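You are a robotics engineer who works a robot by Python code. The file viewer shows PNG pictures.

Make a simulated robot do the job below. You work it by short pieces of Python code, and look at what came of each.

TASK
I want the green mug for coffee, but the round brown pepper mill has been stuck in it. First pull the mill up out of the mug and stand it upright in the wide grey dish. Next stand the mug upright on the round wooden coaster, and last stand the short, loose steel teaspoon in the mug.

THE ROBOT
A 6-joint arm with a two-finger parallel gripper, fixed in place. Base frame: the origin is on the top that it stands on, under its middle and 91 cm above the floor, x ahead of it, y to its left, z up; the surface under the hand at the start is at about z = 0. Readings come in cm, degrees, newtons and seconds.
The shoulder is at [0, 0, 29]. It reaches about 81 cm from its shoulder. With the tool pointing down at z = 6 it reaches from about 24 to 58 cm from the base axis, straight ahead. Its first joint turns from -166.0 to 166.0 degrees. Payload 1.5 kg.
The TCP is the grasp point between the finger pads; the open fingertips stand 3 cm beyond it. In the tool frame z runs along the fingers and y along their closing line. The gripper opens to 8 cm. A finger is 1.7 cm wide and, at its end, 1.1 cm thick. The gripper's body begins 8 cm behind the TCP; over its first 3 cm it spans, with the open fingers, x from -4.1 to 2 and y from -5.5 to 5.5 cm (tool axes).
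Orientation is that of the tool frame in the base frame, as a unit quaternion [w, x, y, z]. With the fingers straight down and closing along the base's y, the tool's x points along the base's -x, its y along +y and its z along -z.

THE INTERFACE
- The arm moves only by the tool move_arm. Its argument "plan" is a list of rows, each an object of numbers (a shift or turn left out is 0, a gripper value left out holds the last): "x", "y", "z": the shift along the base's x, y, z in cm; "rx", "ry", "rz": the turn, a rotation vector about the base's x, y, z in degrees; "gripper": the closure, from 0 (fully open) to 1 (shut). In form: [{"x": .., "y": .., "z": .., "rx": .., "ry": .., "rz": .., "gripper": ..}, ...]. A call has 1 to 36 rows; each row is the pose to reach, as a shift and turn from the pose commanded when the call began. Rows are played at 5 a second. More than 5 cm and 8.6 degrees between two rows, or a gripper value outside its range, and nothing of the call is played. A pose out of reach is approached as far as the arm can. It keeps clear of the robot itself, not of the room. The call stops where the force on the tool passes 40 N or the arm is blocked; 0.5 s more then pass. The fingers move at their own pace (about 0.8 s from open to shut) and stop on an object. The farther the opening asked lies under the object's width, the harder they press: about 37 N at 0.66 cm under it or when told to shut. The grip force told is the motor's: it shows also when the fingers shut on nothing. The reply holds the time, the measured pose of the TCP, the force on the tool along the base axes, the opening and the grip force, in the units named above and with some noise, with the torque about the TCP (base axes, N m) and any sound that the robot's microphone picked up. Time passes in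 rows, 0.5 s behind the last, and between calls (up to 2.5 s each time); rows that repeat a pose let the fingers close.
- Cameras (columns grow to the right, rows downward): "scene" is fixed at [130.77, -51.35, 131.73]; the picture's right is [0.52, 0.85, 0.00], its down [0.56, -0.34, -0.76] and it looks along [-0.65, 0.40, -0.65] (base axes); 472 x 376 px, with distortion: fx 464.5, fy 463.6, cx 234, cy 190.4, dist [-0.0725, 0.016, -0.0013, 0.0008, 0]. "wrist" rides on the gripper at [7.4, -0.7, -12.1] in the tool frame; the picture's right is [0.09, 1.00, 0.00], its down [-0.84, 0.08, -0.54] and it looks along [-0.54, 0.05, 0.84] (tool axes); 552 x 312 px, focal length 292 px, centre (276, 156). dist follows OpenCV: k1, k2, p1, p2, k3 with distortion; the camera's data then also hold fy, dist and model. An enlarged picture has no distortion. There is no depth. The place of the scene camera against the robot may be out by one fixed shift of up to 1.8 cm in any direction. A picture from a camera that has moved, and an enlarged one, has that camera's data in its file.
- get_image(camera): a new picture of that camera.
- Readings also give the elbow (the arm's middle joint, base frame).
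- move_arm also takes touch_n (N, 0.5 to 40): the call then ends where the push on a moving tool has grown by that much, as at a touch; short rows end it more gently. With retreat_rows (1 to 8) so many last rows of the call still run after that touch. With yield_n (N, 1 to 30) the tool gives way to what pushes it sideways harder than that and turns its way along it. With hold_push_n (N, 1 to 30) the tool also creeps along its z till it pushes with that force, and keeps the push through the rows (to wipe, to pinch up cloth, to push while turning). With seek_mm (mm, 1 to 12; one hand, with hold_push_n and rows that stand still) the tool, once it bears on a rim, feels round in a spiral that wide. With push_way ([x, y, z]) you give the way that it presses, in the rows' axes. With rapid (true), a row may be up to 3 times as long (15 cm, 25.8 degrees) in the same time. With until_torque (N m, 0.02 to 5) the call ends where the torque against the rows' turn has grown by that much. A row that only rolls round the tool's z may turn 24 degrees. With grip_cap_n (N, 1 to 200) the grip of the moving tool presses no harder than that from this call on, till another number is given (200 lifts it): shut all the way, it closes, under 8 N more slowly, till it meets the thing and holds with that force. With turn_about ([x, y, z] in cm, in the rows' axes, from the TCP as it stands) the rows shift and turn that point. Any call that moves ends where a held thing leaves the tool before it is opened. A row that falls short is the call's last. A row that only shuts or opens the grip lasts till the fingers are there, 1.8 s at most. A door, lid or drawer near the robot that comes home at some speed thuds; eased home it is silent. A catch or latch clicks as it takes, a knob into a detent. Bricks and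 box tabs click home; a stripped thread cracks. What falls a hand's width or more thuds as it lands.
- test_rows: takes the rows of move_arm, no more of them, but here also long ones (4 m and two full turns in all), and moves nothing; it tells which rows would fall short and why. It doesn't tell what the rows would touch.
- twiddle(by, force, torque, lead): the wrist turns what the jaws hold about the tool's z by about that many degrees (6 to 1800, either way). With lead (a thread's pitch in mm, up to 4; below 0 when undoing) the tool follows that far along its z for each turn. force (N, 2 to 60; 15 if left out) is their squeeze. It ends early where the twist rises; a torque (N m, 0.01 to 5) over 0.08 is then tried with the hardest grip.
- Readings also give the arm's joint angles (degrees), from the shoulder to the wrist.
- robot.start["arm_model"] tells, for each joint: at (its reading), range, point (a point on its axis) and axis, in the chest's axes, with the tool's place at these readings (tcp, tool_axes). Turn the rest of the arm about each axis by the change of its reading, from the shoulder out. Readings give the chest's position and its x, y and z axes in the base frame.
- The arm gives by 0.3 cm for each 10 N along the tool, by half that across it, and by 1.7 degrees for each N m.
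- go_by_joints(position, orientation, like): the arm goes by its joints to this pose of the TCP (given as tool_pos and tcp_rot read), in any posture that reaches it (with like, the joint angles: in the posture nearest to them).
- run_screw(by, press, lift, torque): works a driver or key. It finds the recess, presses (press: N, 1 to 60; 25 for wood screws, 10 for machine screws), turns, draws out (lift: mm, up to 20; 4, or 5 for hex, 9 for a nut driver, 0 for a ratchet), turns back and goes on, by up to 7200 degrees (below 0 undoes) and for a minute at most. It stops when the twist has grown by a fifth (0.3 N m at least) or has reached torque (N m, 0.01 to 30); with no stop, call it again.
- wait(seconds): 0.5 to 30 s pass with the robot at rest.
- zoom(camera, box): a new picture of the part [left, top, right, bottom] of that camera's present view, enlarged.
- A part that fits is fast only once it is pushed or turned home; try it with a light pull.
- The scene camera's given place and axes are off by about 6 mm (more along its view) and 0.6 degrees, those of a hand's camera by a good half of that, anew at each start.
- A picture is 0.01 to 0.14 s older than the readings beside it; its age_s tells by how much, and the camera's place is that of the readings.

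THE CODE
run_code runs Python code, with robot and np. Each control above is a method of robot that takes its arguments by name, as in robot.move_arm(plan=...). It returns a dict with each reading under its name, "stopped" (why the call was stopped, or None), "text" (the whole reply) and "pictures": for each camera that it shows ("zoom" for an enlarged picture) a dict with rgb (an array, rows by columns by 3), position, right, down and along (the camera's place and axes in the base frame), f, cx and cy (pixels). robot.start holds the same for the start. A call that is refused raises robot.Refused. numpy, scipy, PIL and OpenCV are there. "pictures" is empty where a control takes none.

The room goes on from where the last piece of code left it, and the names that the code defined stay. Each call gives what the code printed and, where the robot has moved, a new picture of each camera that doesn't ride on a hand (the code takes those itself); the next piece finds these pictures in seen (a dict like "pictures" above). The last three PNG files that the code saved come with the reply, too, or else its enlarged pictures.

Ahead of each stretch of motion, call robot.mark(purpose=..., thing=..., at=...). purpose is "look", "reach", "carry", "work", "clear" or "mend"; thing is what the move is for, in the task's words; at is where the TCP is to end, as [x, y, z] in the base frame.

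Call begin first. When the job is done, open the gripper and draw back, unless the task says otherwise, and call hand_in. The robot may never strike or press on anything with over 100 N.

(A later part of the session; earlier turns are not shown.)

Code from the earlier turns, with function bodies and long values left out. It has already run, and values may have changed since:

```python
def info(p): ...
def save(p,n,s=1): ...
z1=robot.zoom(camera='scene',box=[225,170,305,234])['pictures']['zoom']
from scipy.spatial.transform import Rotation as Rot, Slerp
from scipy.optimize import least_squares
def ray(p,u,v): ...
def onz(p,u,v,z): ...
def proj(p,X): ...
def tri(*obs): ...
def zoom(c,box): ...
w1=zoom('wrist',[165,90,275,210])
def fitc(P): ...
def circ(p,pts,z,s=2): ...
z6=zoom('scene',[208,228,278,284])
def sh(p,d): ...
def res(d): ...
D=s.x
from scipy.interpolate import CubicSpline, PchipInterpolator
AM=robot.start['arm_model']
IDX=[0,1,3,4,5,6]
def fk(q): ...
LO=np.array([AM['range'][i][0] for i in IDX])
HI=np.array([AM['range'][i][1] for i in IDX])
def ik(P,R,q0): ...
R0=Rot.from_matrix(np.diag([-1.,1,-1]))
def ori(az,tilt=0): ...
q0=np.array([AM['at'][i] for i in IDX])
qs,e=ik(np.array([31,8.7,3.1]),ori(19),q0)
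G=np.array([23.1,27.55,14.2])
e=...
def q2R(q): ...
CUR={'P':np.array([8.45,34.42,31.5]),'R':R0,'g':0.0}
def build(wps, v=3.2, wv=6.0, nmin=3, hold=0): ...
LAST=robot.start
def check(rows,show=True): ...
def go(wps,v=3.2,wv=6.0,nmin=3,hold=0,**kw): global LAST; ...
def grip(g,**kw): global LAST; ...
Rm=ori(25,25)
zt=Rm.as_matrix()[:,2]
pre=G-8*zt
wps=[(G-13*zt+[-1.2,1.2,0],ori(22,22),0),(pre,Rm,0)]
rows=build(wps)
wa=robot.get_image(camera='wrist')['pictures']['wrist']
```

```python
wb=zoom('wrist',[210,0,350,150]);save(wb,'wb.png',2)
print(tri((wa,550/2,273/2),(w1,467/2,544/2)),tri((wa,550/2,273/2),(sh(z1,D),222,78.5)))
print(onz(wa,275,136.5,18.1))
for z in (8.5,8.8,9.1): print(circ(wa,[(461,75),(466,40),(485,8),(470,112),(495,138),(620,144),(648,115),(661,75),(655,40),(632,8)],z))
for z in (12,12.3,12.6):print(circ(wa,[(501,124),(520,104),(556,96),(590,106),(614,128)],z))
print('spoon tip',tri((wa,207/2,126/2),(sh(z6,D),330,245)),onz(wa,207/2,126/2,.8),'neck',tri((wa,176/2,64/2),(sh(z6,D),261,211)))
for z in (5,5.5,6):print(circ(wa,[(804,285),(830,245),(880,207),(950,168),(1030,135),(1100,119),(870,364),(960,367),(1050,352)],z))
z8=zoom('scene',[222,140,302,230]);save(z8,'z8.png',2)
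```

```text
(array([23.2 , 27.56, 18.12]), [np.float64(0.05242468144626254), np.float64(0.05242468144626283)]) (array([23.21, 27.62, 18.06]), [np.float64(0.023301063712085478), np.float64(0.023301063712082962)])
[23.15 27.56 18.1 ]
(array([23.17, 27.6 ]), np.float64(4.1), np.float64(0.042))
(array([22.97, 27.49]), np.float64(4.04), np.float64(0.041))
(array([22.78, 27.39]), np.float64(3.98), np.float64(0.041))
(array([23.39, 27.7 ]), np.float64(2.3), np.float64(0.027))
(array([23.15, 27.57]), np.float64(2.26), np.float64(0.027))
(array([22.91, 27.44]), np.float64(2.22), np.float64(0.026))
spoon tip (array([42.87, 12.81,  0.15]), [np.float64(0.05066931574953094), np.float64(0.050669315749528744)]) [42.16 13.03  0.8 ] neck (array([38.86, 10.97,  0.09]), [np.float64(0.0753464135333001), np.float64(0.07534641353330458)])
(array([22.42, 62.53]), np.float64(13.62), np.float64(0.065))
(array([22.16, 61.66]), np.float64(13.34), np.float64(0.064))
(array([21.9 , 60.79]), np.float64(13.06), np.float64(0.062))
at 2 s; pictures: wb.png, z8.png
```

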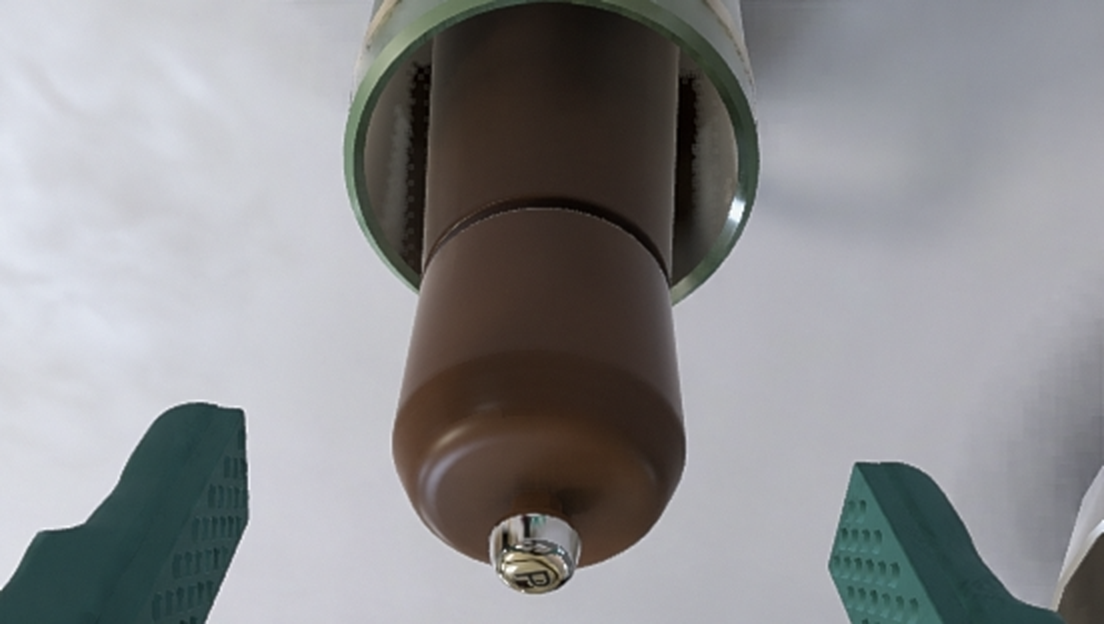

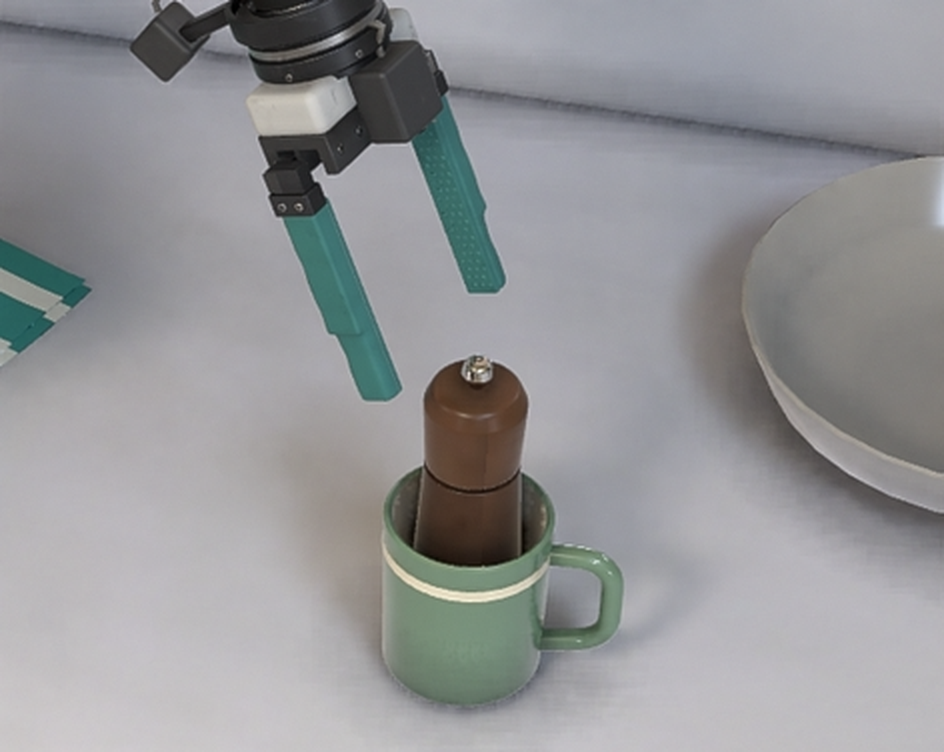

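```python
G=np.array([23.25,27.62,14.4])
robot.mark(purpose='reach',thing='round brown pepper mill',at=G.tolist())
r=go([(G,Rm,0.12)],v=2.4)
r=grip(1.0,grip_cap_n=30)
wa=robot.get_image(camera='wrist')['pictures']['wrist'];save(wa,'wa.png',2)
z8=zoom('scene',[222,150,302,230]);save(z8,'z8.png',2)
```

```text
6 rows; aim [23.25 27.62 14.4 ]
time: 3.9
tool_pos: [23.26, 27.84, 14.56]
tcp_rot: [0.208, -0.213, 0.954, 0.046]
contact_force: [0.5, 0.0, 0.1]
ft_torque: [0.02, 0.0, 0.0]
finger_gap: 7.0
grip_force: 0.0
joint angles: [-58.1, 15.2, 0.0, 133.2, -56.7, 19.4, 76.2]
 | stopped: None | 0, 0.0, 1.0]]
time: 5.1
tool_pos: [23.27, 27.83, 14.56]
tcp_rot: [0.208, -0.213, 0.953, 0.047]
contact_force: [0.8, -0.5, -0.1]
mean force: [0.09, -0.1, 0.03]
ft_torque: [0.02, 0.01, -0.01]
finger_gap: 4.69
grip_force: 28.9
 None | 0, 0.0, 1.0]]
at 5 s; pictures: scene, wa.png, z8.png
```

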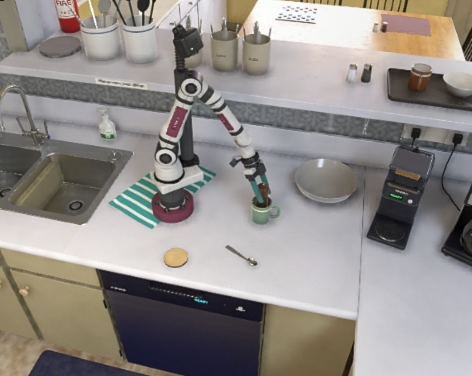

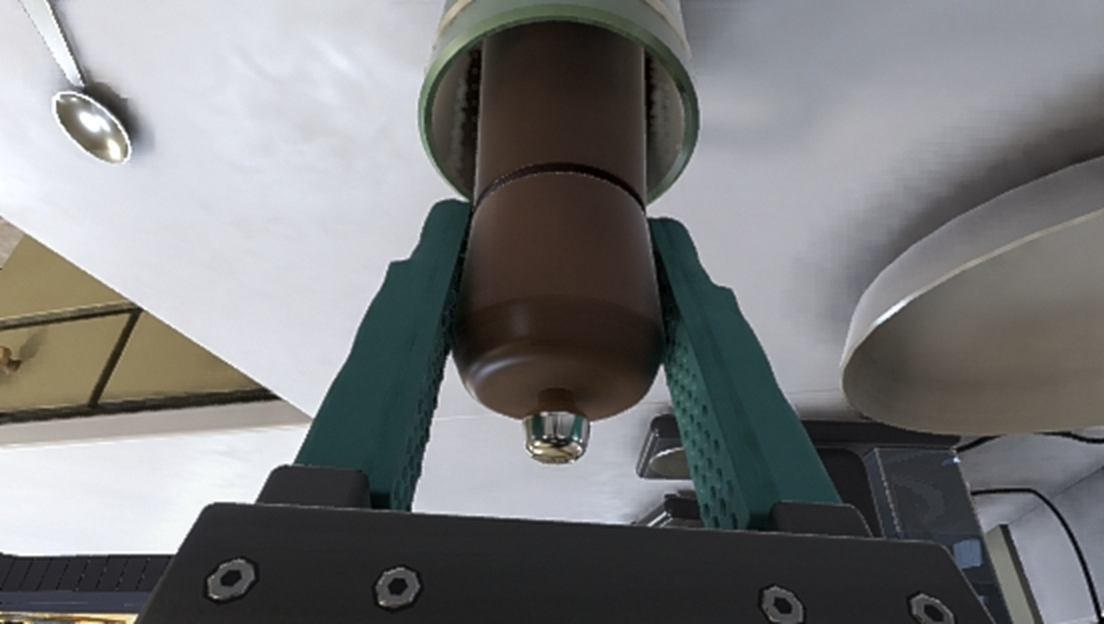

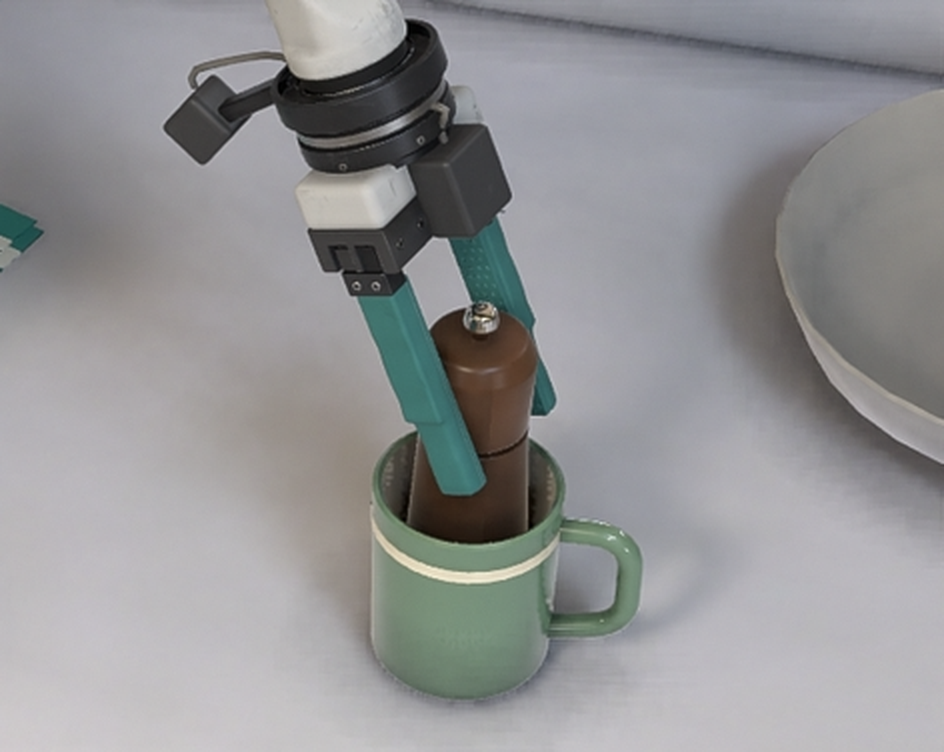

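```python
up=G+[-0.05,0,11]
robot.mark(purpose='work',thing='round brown pepper mill',at=up.tolist())
r=go([(up,Rm,1)],v=2.0)
wa=robot.get_image(camera='wrist')['pictures']['wrist'];save(wa,'wa.png',2)
z8=zoom('scene',[222,140,302,230]);save(z8,'z8.png',2)
Rd=ori(65,25)
DC=np.array([22.05,61.75])
wps=[([22.9,38,25.6],ori(38,25),1),([22.2,56,23.0],ori(60,25),1),([DC[0],DC[1]+.1,18.5],Rd,1)]
check(build(wps))
```

```text
8 rows; aim [23.2  27.62 25.4 ]
time: 7.0
tool_pos: [23.2, 27.56, 25.47]
tcp_rot: [0.208, -0.213, 0.954, 0.047]
contact_force: [-0.5, -0.6, -1.7]
ft_torque: [0.0, 0.01, -0.03]
finger_gap: 4.69
grip_force: 28.2
joint angles: [-58.0, -0.3, 0.0, 124.0, -33.0, 43.3, 36.8]
 | stopped: None | 0, 0.0, 1.0]]
[23.17 28.65 25.45] [-59.   1. 123. -34.  43.  37.] 0.0
[23.12 30.7  25.53] [-60.   4. 119. -33.  43.  35.] 0.0
[23.03 33.77 25.59] [-62.   8. 114. -31.  44.  32.] 0.0
[22.94 36.83 25.6 ] [-64.  12. 109. -30.  44.  28.] 0.0
[22.83 39.91 25.57] [-65.  16. 103. -28.  45.  24.] 0.0
[22.71 43.05 25.37] [-66.  21.  97. -26.  47.  19.] 0.0
[22.58 46.21 25.03] [-67.  26.  90. -25.  48.  14.] 0.0
[22.45 49.32 24.55] [-68.  31.  82. -23.  50.   8.] 0.0
[22.33 52.32 23.94] [-69.  37.  74. -22.  53.   3.] 0.0
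[22.23 55.16 23.24] [-70.  42.  65. -21.  56.  -1.] 0.0
[22.15 57.78 22.15] [-70.  49.  55. -21.  60.  -5.] 0.0
[22.09 59.87 20.47] [-71.  55.  47. -21.  63.  -8.] 0.0
[22.06 61.2  19.16] [-71.  60.  40. -21.  65. -10.] 0.0
[22.05 61.85 18.5 ] [-71.  63.  36. -21.  67. -11.] 0.0
every row is in reach
at 7 s; pictures: scene, wa.png, z8.png
```

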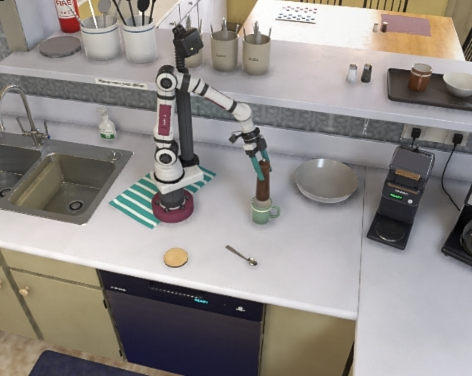

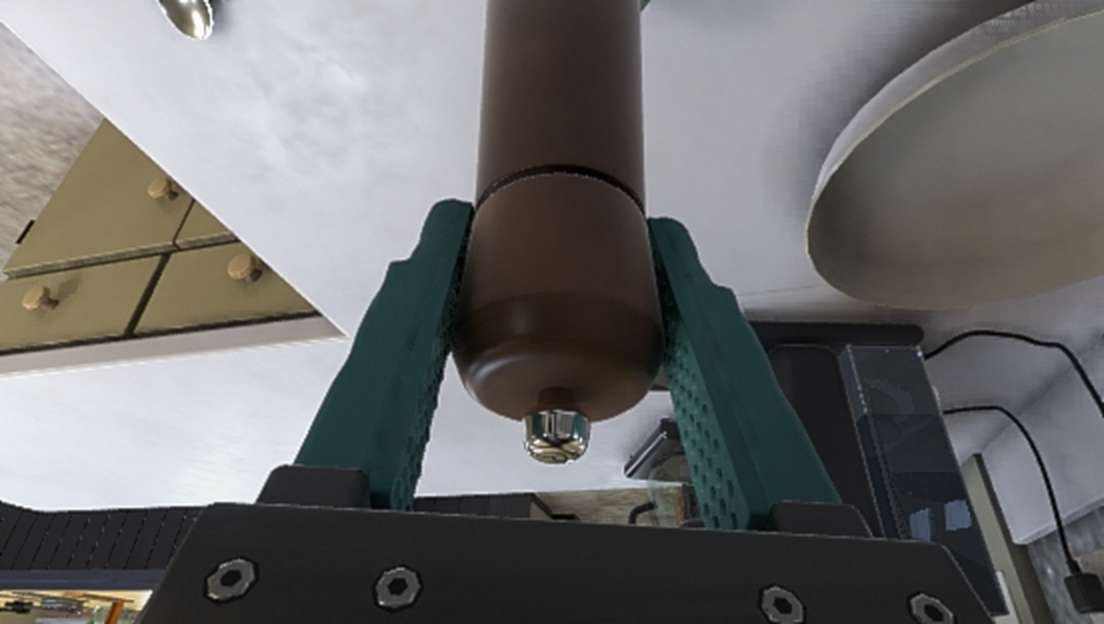

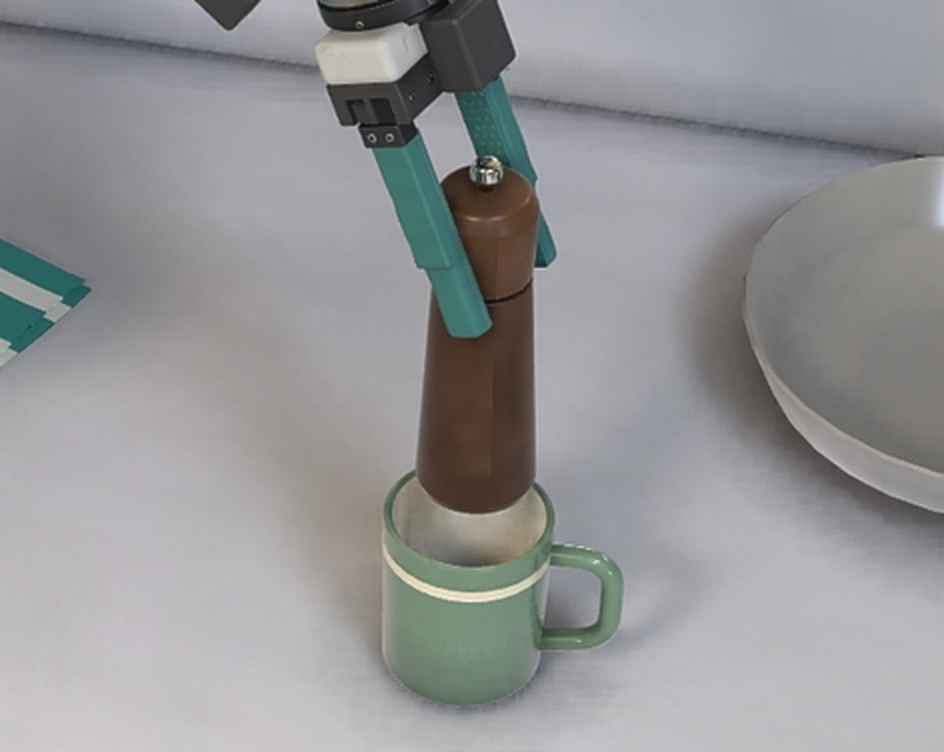

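```python
robot.mark(purpose='carry',thing='round brown pepper mill',at=[DC[0],DC[1]+.1,14.6])
wps=[([22.9,38,25.6],ori(38,25),1),([22.2,56,22.8],ori(60,25),1),([DC[0],DC[1]+.1,16.8],Rd,1)]
r=go(wps)
if not r['stopped']:
    r=go([([DC[0],DC[1]+.1,13.8],Rd,1)],v=0.4,touch_n=2.5)
wa=robot.get_image(camera='wrist')['pictures']['wrist'];save(wa,'wa.png',2)
z8=zoom('scene',[280,125,375,210]);save(z8,'z8.png',2)
```

```text
14 rows; aim [np.float64(22.05), np.float64(61.85), 16.8]
time: 10.3
tool_pos: [22.07, 61.88, 16.66]
tcp_rot: [0.182, -0.525, 0.823, 0.114]
contact_force: [-0.2, -1.1, -2.2]
ft_torque: [-0.01, 0.01, -0.02]
finger_gap: 4.69
grip_force: 28.9
joint angles: [-71.3, 63.4, 0.0, 38.1, -20.6, 63.1, -9.4]
 | stopped: None | 0, 0.0, 1.0]]
10 rows; aim [np.float64(22.05), np.float64(61.85), 13.8]
time: 12.6
tool_pos: [22.15, 61.91, 14.44]
tcp_rot: [0.182, -0.525, 0.823, 0.114]
contact_force: [-0.6, 0.5, -1.1]
ft_torque: [-0.02, 0.0, 0.0]
finger_gap: 4.69
grip_force: 28.7
joint angles: [-71.3, 65.0, 0.0, 39.4, -19.6, 59.5, -8.0]
 | stopped: stopped in row 9: the force on the tool changed by as much as was asked; the commanded pose now lies on the row's line, as far along as the tool got | 0, 0.0, 1.0]]
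stopped in row 9: the force on the tool changed by as much as was asked; the commanded pose now lies on the row's line, as far along as the tool got
at 13 s; pictures: scene, wa.png, z8.png
```

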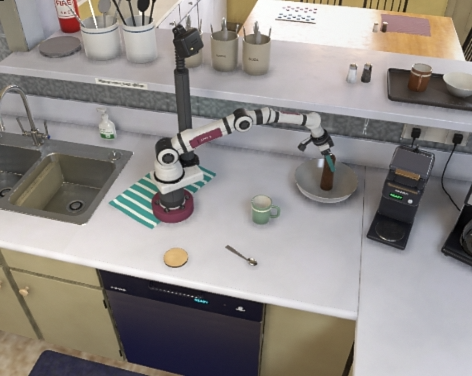

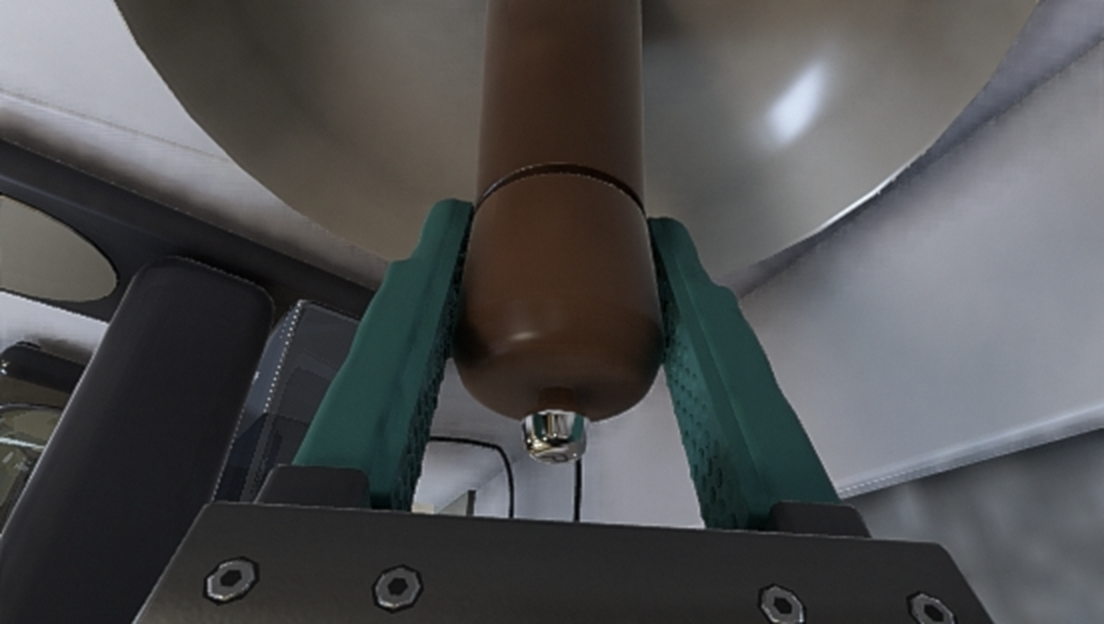

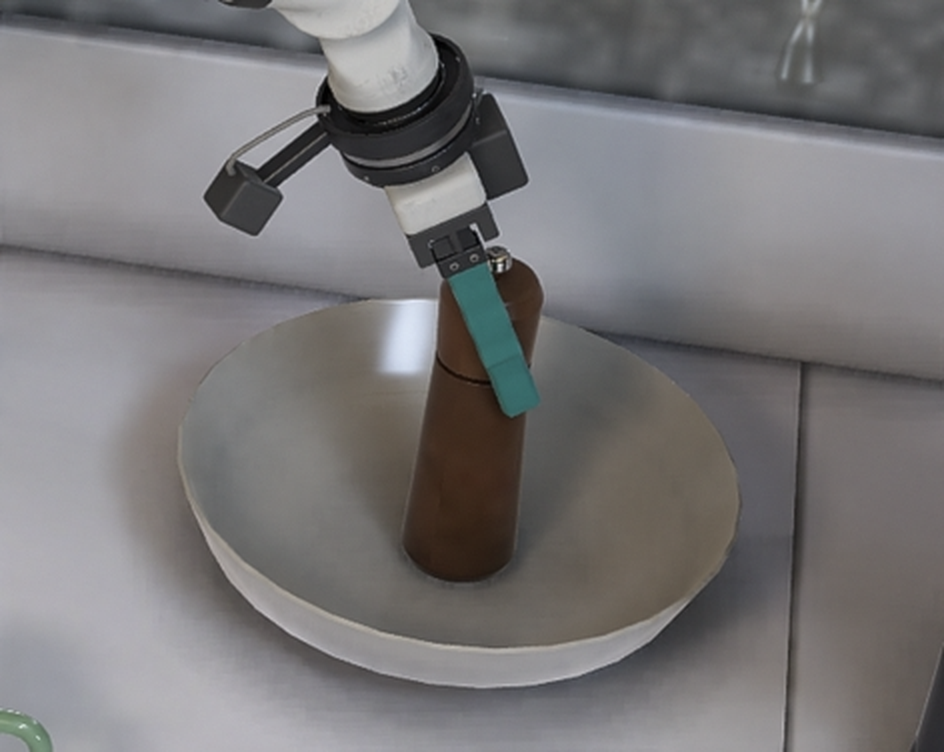

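```python
def hd(az): return np.array([np.cos(np.radians(az)),np.sin(np.radians(az)),0])
MC=np.array([23.1,27.55,0]);azg=40
MG=MC+3.8*hd(azg-90)+[0,0,8.4]
back=CUR['P']-6*hd(65)+[0,0,3.5]
robot.mark(purpose='clear',thing='round brown pepper mill',at=back.tolist())
r=grip(0.05)
wps=[(back,ori(65,22),0.05),([21.5,42,19],ori(54,11),0.35),(MG+[-0.4,2.0,7.5],ori(42,1),0.55),(MG+[0,0,5.2],ori(azg),0.55)]
check(build(wps))
robot.mark(purpose='reach',thing='green mug',at=MG.tolist())
r=go(wps)
wa=robot.get_image(camera='wrist')['pictures']['wrist'];save(wa,'wa.png',2)
z8=zoom('scene',[225,135,370,235]);save(z8,'z8.png',2)
```

```text
time: 13.3
tool_pos: [22.15, 61.91, 14.44]
tcp_rot: [0.182, -0.525, 0.823, 0.114]
contact_force: [0.1, 0.8, 0.9]
mean force: [-0.08, -0.09, -0.35]
ft_torque: [0.0, -0.02, 0.03]
finger_gap: 7.61
grip_force: 0.0
 None | 0, 0.0, 1.0]]
[21.59 61.14 15.14] [-72.  62.  45. -19.  58.  -7.] 0.0
[20.54 59.53 16.47] [-72.  56.  53. -19.  56.  -6.] 0.0
[19.64 56.93 17.84] [-72.  49.  63. -18.  54.  -5.] 0.0
[19.71 54.05 18.28] [-71.  44.  71. -17.  52.  -6.] 0.0
[20.05 50.91 18.61] [-69.  40.  77. -17.  52.  -5.] 0.0
[20.54 47.63 18.84] [-68.  36.  83. -17.  53.  -4.] 0.0
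[21.1  44.34 18.97] [-65.  32.  88. -17.  54.  -3.] 0.0
[21.65 41.16 18.99] [-63.  29.  93. -17.  55.  -3.] 0.0
[22.33 37.93 18.78] [-60.  27.  98. -16.  55.  -4.] 0.0
[23.13 34.65 18.31] [-57.  24. 102. -16.  55.  -6.] 0.0
[23.96 31.48 17.61] [-53.  23. 106. -15.  55.  -7.] 0.0
[24.7  28.57 16.71] [-49.  22. 110. -14.  54.  -8.] 0.0
[25.19 26.4  15.76] [-46.  22. 112. -14.  52.  -9.] 0.0
[25.44 25.2  14.4 ] [-45.  23. 114. -13.  49.  -9.] 0.0
[25.54 24.64 13.6 ] [-44.  24. 115. -12.  48.  -9.] 0.0
every row is in reach
15 rows; aim [25.54 24.64 13.6 ]
time: 16.8
tool_pos: [25.43, 24.56, 13.75]
tcp_rot: [0.0, -0.341, 0.94, -0.001]
contact_force: [0.0, -0.7, -0.5]
ft_torque: [-0.01, 0.03, 0.0]
finger_gap: 3.59
grip_force: 0.1
joint angles: [-44.1, 23.3, 0.0, 115.4, -12.6, 48.0, -8.2]
 | stopped: None | 0, 0.0, 1.0]]
at 17 s; pictures: scene, wa.png, z8.png
```

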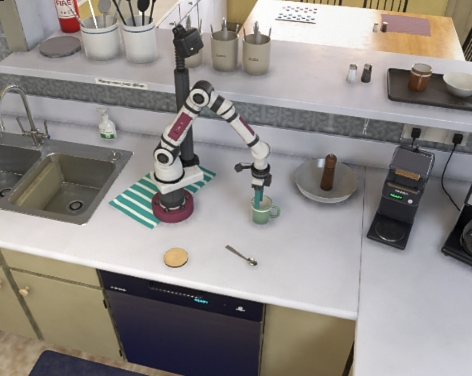

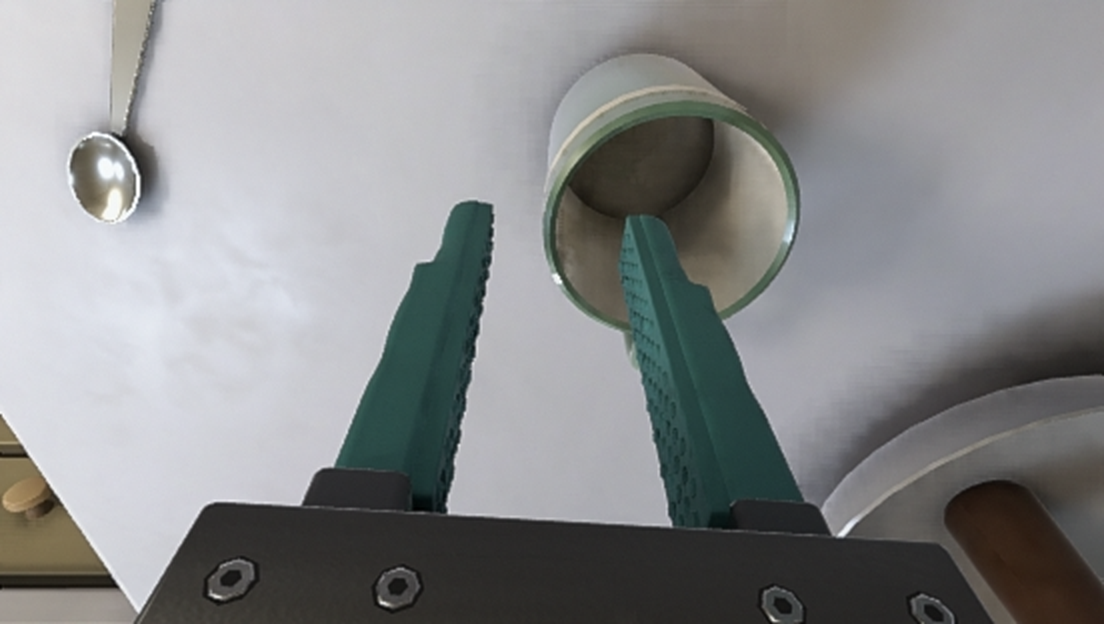

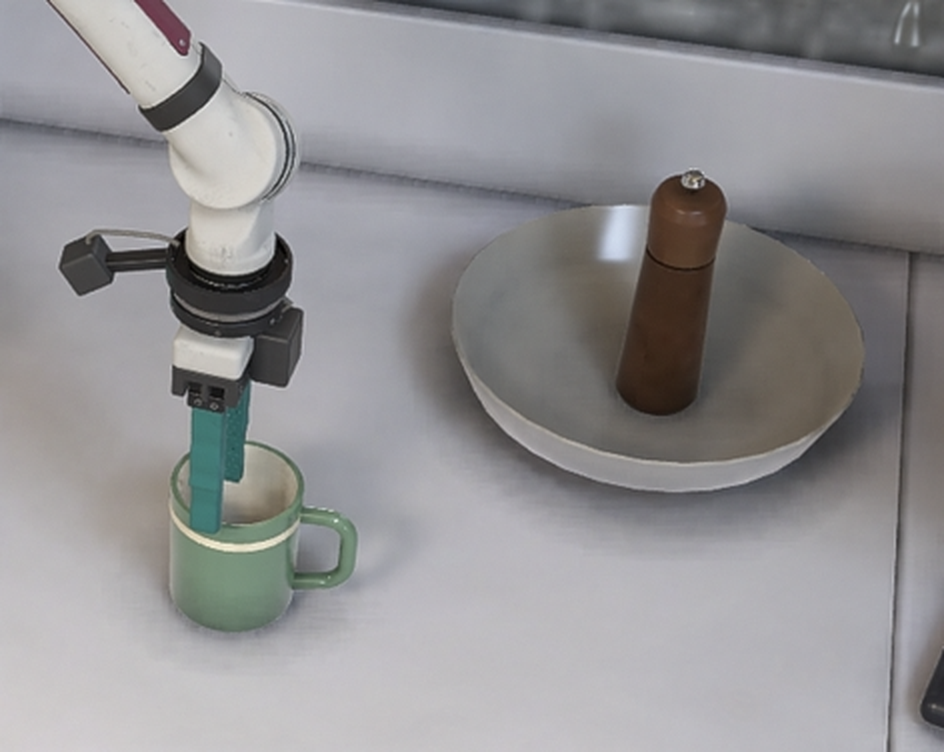

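```python
wm=wa
ro=[(543,228),(552,185),(585,140),(630,112),(690,100),(745,114),(785,155),(800,205),(790,252),(760,295),(722,320),(625,331),(585,312),(555,278)]
ri=[(555,230),(565,188),(595,150),(640,123),(690,116),(740,128),(773,160),(787,205),(778,248),(750,288),(620,321),(588,302),(564,272)]
for z in (8.5,8.7,8.9): print(z,circ(wm,ro,z),circ(wm,ri,z))
print('bot',circ(wm,[(556,112),(580,78),(610,60),(640,54),(675,60)],0))
print('inner bot',circ(wm,[(713,125),(710,160),(690,193),(662,212),(620,218),(590,208),(570,188)],.6))
```

```text
8.5 (array([23.15, 27.82]), np.float64(4.11), np.float64(0.02)) (array([23.17, 27.82]), np.float64(3.71), np.float64(0.024))
8.7 (array([23.11, 27.73]), np.float64(4.06), np.float64(0.02)) (array([23.13, 27.73]), np.float64(3.67), np.float64(0.024))
8.9 (array([23.08, 27.63]), np.float64(4.02), np.float64(0.02)) (array([23.1 , 27.63]), np.float64(3.62), np.float64(0.023))
bot (array([23.14, 27.64]), np.float64(3.87), np.float64(0.007))
inner bot (array([23.06, 27.42]), np.float64(3.38), np.float64(0.01))
at 17 s; pictures: none, as the robot has not moved
```

```python
MC=np.array([23.11,27.62,0]);MG=MC+3.82*hd(azg-90)+[0,0,8.2]
def orim(az): return Rot.from_rotvec(hd(az)*1.0,degrees=True)*ori(az)
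off=np.array(LAST['tool_pos'])-CUR['P'];print(off)
CUR['P']=CUR['P']+0.6*off
robot.mark(purpose='reach',thing='green mug',at=MG.tolist())
r=go([(MG,orim(azg),0.62)],v=2.2)
r=grip(1.0,grip_cap_n=32)
Pg=np.array(r['tool_pos']);Rg=q2R(r['tcp_rot'])
wa=robot.get_image(camera='wrist')['pictures']['wrist'];save(wa,'wa.png',2);wg=wa
z8=zoom('scene',[225,170,305,234]);save(z8,'z8.png',2)
```

```text
[-0.11 -0.08  0.15]
5 rows; aim [25.57 24.69  8.2 ]
time: 18.1
tool_pos: [25.53, 24.66, 8.13]
tcp_rot: [-0.003, -0.341, 0.94, 0.009]
contact_force: [0.3, 0.0, -0.2]
ft_torque: [-0.02, -0.01, 0.0]
finger_gap: 3.17
grip_force: 0.2
joint angles: [-43.5, 31.7, 0.0, 116.8, -7.2, 36.5, -7.5]
 | stopped: None | 0, 0.0, 1.0]]
time: 19.5
tool_pos: [25.55, 24.68, 8.12]
tcp_rot: [-0.003, -0.341, 0.94, 0.011]
contact_force: [0.9, 0.8, 0.9]
mean force: [0.32, 0.4, 0.26]
ft_torque: [0.06, 0.05, 0.01]
finger_gap: 0.54
grip_force: 37.0
 None | 0, 0.0, 1.0]]
at 20 s; pictures: scene, wa.png, z8.png
```

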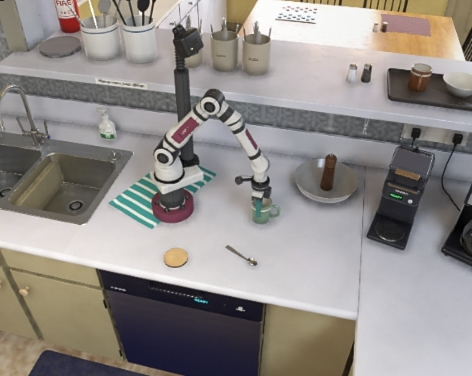

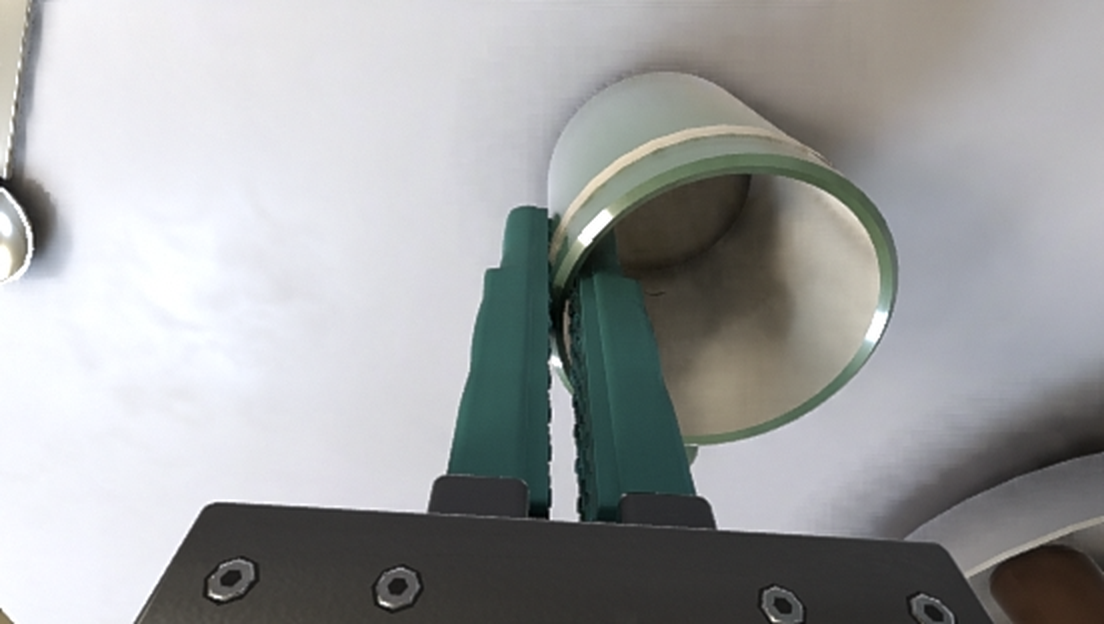

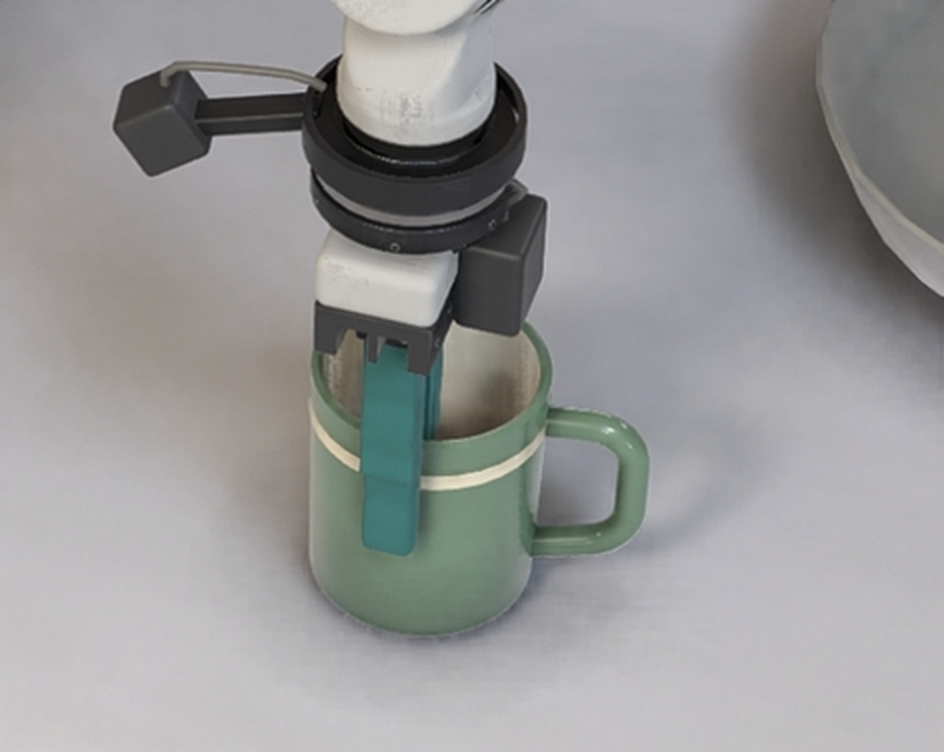

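```python
rog=[(552,285),(575,235),(625,190),(690,162),(755,154),(820,167),(870,205),(896,255),(894,312),(865,365),(815,408),(755,436),(695,445),(565,385)]
print(circ(wg,rog,8.8))
CC=np.array([24.55,-11.0,0]);azp=22
PP=CC+3.88*hd(azp-90)+[0,0,8.9]
wps=[(MG+[0.3,-0.8,3.5],orim(azg),1),([29,6,15],orim(31),1),(PP+[0.4,2.0,4.2],orim(azp+1),1),(PP+[0,0,2.5],orim(azp),1)]
check(build(wps))
robot.mark(purpose='carry',thing='green mug',at=PP.tolist())
r=go(wps)
wa=robot.get_image(camera='wrist')['pictures']['wrist'];save(wa,'wa.png',2)
z8=zoom('scene',[135,210,215,274]);save(z8,'z8.png',2)
```

```text
(array([22.97, 27.77]), np.float64(4.1), np.float64(0.036))
[25.64 24.54  9.43] [-43.  30. 117.  -8.  39.  -8.] 0.0
[25.82 24.02 11.5 ] [-42.  26. 117.  -9.  43. -10.] 0.0
[26.26 22.53 12.61] [-40.  24. 118. -10.  45. -12.] 0.0
[26.91 19.94 13.48] [-36.  21. 120. -10.  45. -16.] 0.0
[27.64 16.61 14.15] [-30.  18. 123. -10.  46. -19.] 0.0
[28.33 12.9  14.63] [-24.  16. 125. -10.  46. -24.] 0.0
[28.82  9.18 14.91] [-17.  14. 127. -10.  46. -29.] 0.0
[29.    5.82 15.  ] [-11.  13. 128. -10.  45. -33.] 0.0
[28.85  2.63 14.95] [ -4.  13. 129. -10.  45. -38.] 0.0
[28.5  -0.66 14.79] [  2.  12. 130. -10.  44. -43.] 0.0
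[28.   -3.95 14.52] [  9.  12. 131. -10.  43. -48.] 0.0
[27.43 -7.15 14.14] [ 15.  13. 131. -10.  43. -53.] 0.0
[ 26.85 -10.16  13.64] [ 21.  14. 130. -10.  42. -57.] 0.0
[ 26.41 -12.54  13.11] [ 26.  16. 129.  -9.  41. -60.] 0.0
[ 26.14 -13.94  12.1 ] [ 29.  18. 129.  -9.  39. -62.] 0.0
[ 26.  -14.6  11.4] [ 30.  20. 129.  -8.  37. -62.] 0.0
every row is in reach
16 rows; aim [ 26.  -14.6  11.4]
time: 21.3
tool_pos: [29.01, 9.71, 14.53]
tcp_rot: [0.0, -0.283, 0.959, 0.014]
contact_force: [0.4, 0.3, 0.0]
ft_torque: [0.0, 0.02, 0.0]
finger_gap: 0.0
grip_force: 0.0
joint angles: [-17.3, 15.2, 0.0, 126.5, -8.9, 44.3, -29.3]
 | stopped: stopped in row 7: the held thing left the tool; the commanded pose is now the measured one | 0, 0.0, 1.0]]
stopped in row 7: the held thing left the tool; the commanded pose is now the measured one
at 21 s; pictures: scene, wa.png, z8.png
```

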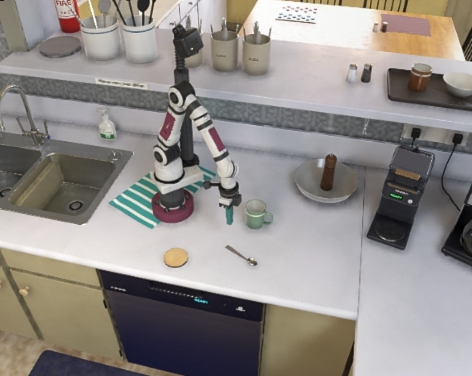

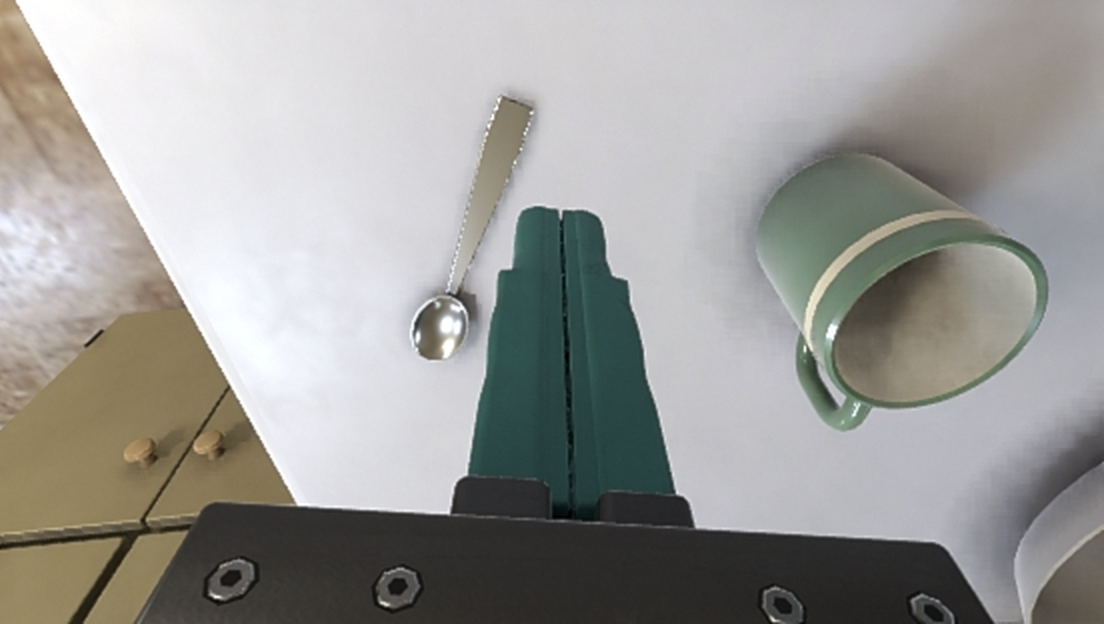

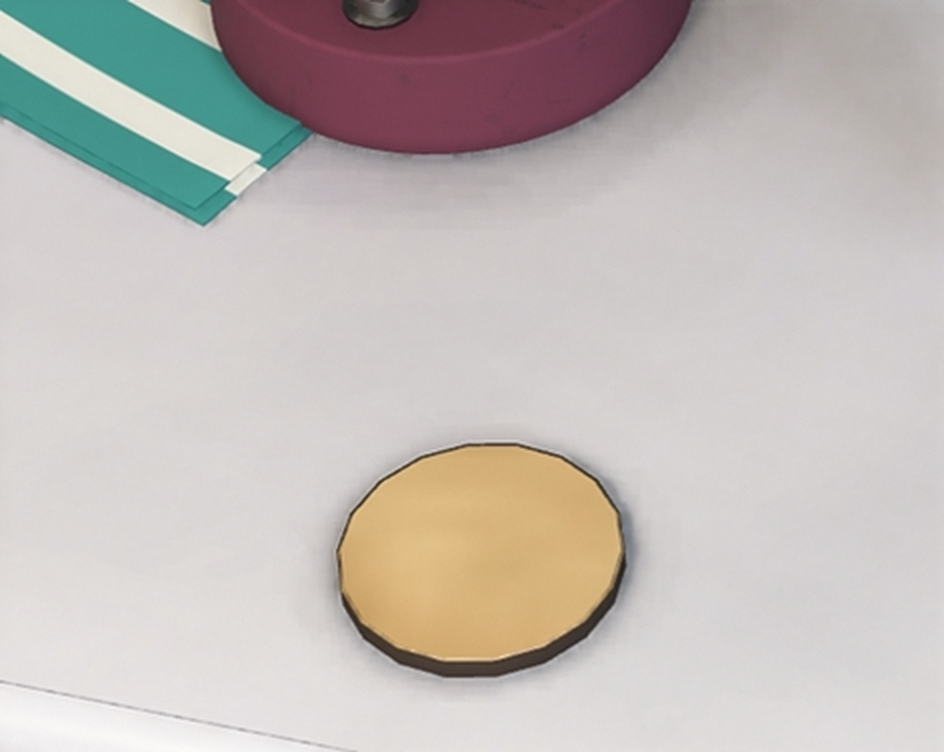

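```python
print(LAST['text'])
ws=wa
wz=zoom('wrist',[360,60,540,225]);save(wz,'wz.png',2)
wsp=zoom('wrist',[180,38,300,190]);save(wsp,'wsp.png',2)
z8=zoom('scene',[218,175,298,239]);save(z8,'z8.png',2)
ro=[(823,352),(835,315),(870,277),(920,249),(975,235),(1020,243),(1044,270),(1047,305),(1028,345),(985,383),(930,405),(880,407),(840,388)]
for z in (8.6,8.8,9): print(circ(ws,ro,z))
print(circ(ws,[(757,240),(765,205),(790,176),(825,158),(860,153)],0))
```

```text
time: 21.3
tool_pos: [29.01, 9.71, 14.53]
tcp_rot: [0.0, -0.283, 0.959, 0.014]
contact_force: [0.4, 0.3, 0.0]
ft_torque: [0.0, 0.02, 0.0]
finger_gap: 0.0
grip_force: 0.0
joint angles: [-17.3, 15.2, 0.0, 126.5, -8.9, 44.3, -29.3]
elbow: [10.4, 3.27, 57.48]
joints allow a turn about the tool's z of: [200.0, -140.0]
chest position: [-0.02, 0.01, 28.97]
chest axes: [[1.0, 0.0, 0.0], [0.0, 1.0, 0.0], [0.0, 0.0, 1.0]]
stopped in row 7: the held thing left the tool; the commanded pose is now the measured one
(array([23.84, 24.45]), np.float64(4.05), np.float64(0.053))
(array([23.83, 24.23]), np.float64(4.0), np.float64(0.052))
(array([23.82, 24.01]), np.float64(3.96), np.float64(0.052))
(array([23.76, 23.81]), np.float64(3.64), np.float64(0.026))
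at 21 s; pictures: wz.png, wsp.png, z8.png
```

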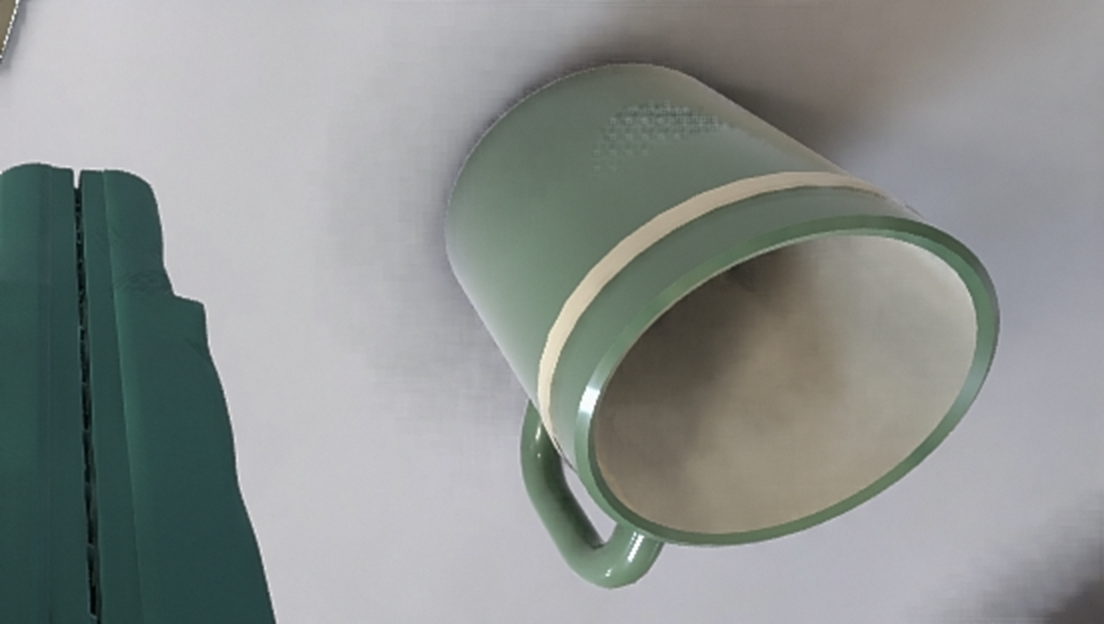

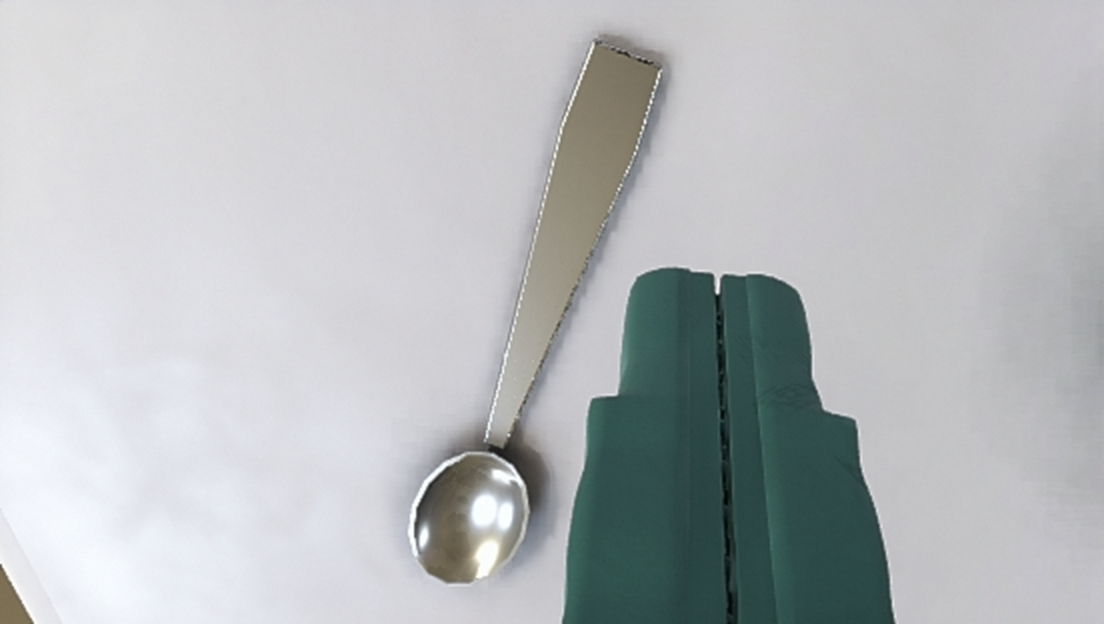

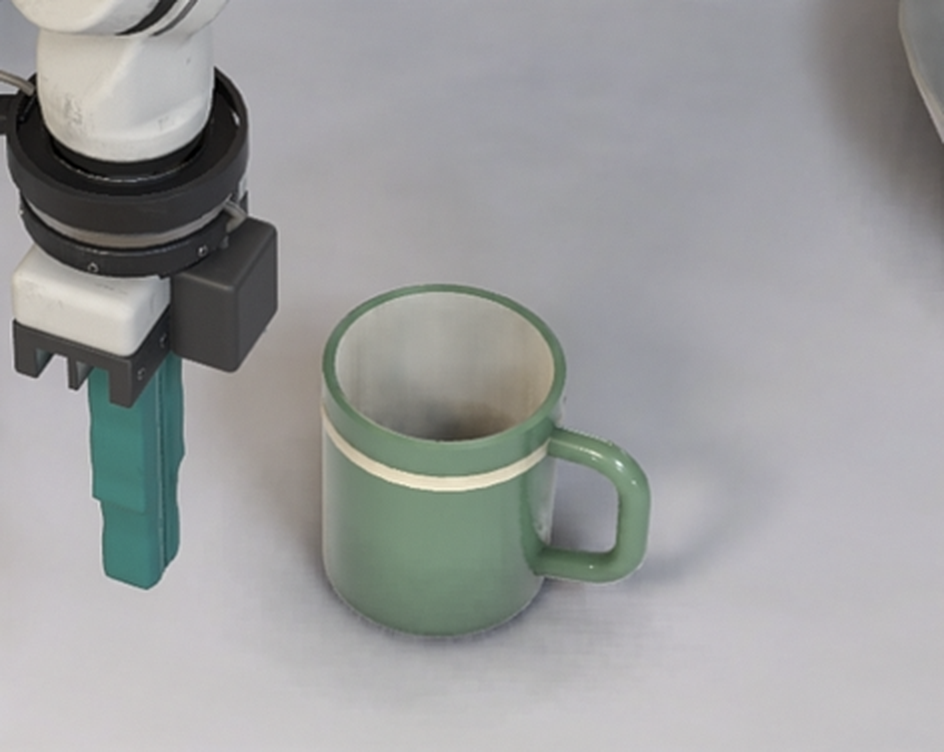

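```python
print(circ(sh(z8,D),[(322,365),(340,320),(385,292),(440,284),(500,296),(548,329),(566,372),(552,413),(505,443),(445,452),(385,441),(338,408)],8.7))
MC=np.array([23.85,24.17,0]);azg=29
MG=MC+3.82*hd(azg-90)+[0,0,7.5]
def orim(az): return Rot.from_rotvec(hd(az)*0.5,degrees=True)*ori(az)
robot.mark(purpose='mend',thing='green mug',at=MG.tolist())
wps=[(MG+[0.6,-2.0,6.6],orim(azg),0.57),(MG+[0,0,4.8],orim(azg),0.55),(MG,orim(azg),0.55)]
r=go(wps,v=2.2,grip_cap_n=200)
if not r['stopped']:
    r=grip(1.0)
    wg=robot.get_image(camera='wrist')['pictures']['wrist'];save(wg,'wg.png',2)
```

```text
(array([24.13, 24.18]), np.float64(4.06), np.float64(0.039))
10 rows; aim [25.7  20.83  7.5 ]
time: 23.6
tool_pos: [25.86, 20.74, 7.67]
tcp_rot: [0.0, -0.252, 0.968, 0.004]
contact_force: [0.9, -0.1, -0.3]
ft_torque: [-0.01, -0.01, -0.02]
finger_gap: 3.69
grip_force: 0.1
joint angles: [-38.6, 29.6, 0.0, 123.0, -7.2, 31.7, 0.5]
 | stopped: None | 0, 0.0, 1.0]]
time: 24.6
tool_pos: [25.86, 20.75, 7.72]
tcp_rot: [-0.001, -0.251, 0.968, 0.007]
contact_force: [0.2, -0.4, 1.6]
mean force: [-0.02, -0.07, 0.78]
ft_torque: [0.12, 0.12, 0.02]
finger_gap: 0.53
grip_force: 36.5
 None | 0, 0.0, 1.0]]
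at 25 s; pictures: scene, wg.png
```

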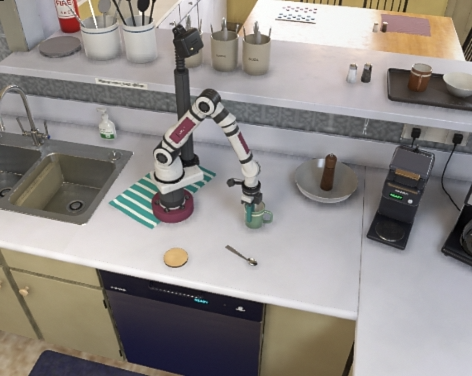

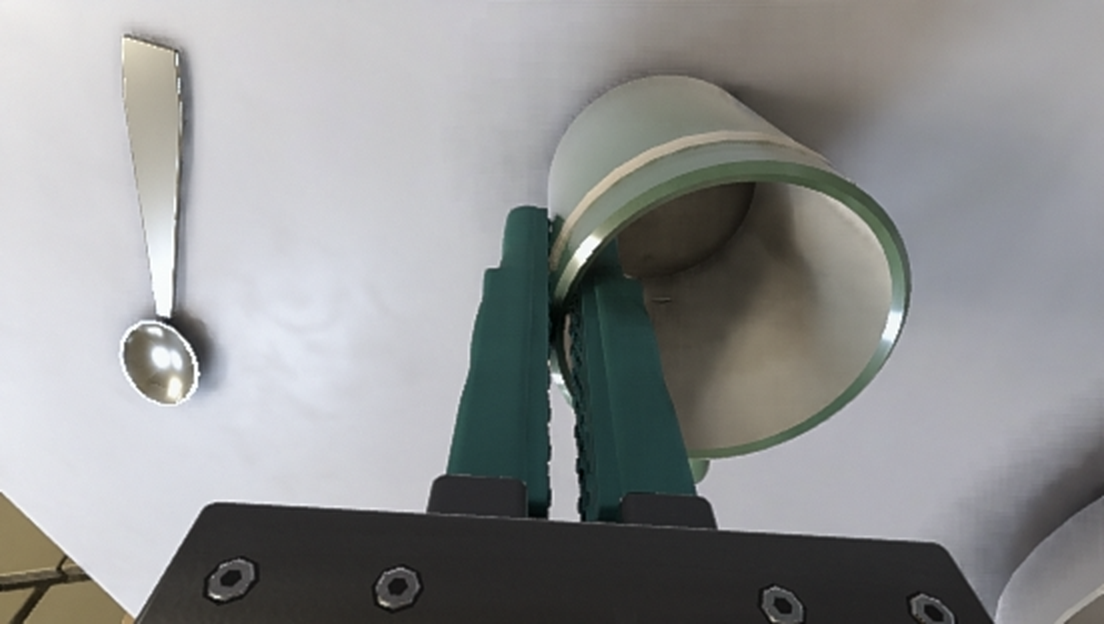

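```python
wsp2=zoom('wrist',[20,5,150,210])
robot.mark(purpose='carry',thing='green mug',at=(MG+[0,0,2.6]).tolist())
r=go([(MG+[0,0,2.6],orim(azg),1)],v=1.0)
wa=robot.get_image(camera='wrist')['pictures']['wrist'];save(wa,'wa.png',2)
z8=zoom('scene',[218,175,298,239]);save(z8,'z8.png',2);save(wsp2,'wsp2.png',2)
```

```text
5 rows; aim [25.7  20.83 10.1 ]
time: 26.0
tool_pos: [25.81, 20.72, 10.14]
tcp_rot: [0.0, -0.253, 0.967, 0.001]
contact_force: [-1.4, 0.3, -3.5]
ft_torque: [-0.08, -0.02, -0.01]
finger_gap: 0.54
grip_force: 37.4
joint angles: [-38.8, 25.6, 0.0, 122.3, -9.1, 37.1, -0.4]
 | stopped: None | 0, 0.0, 1.0]]
at 26 s; pictures: scene, wa.png, z8.png, wsp2.png
```

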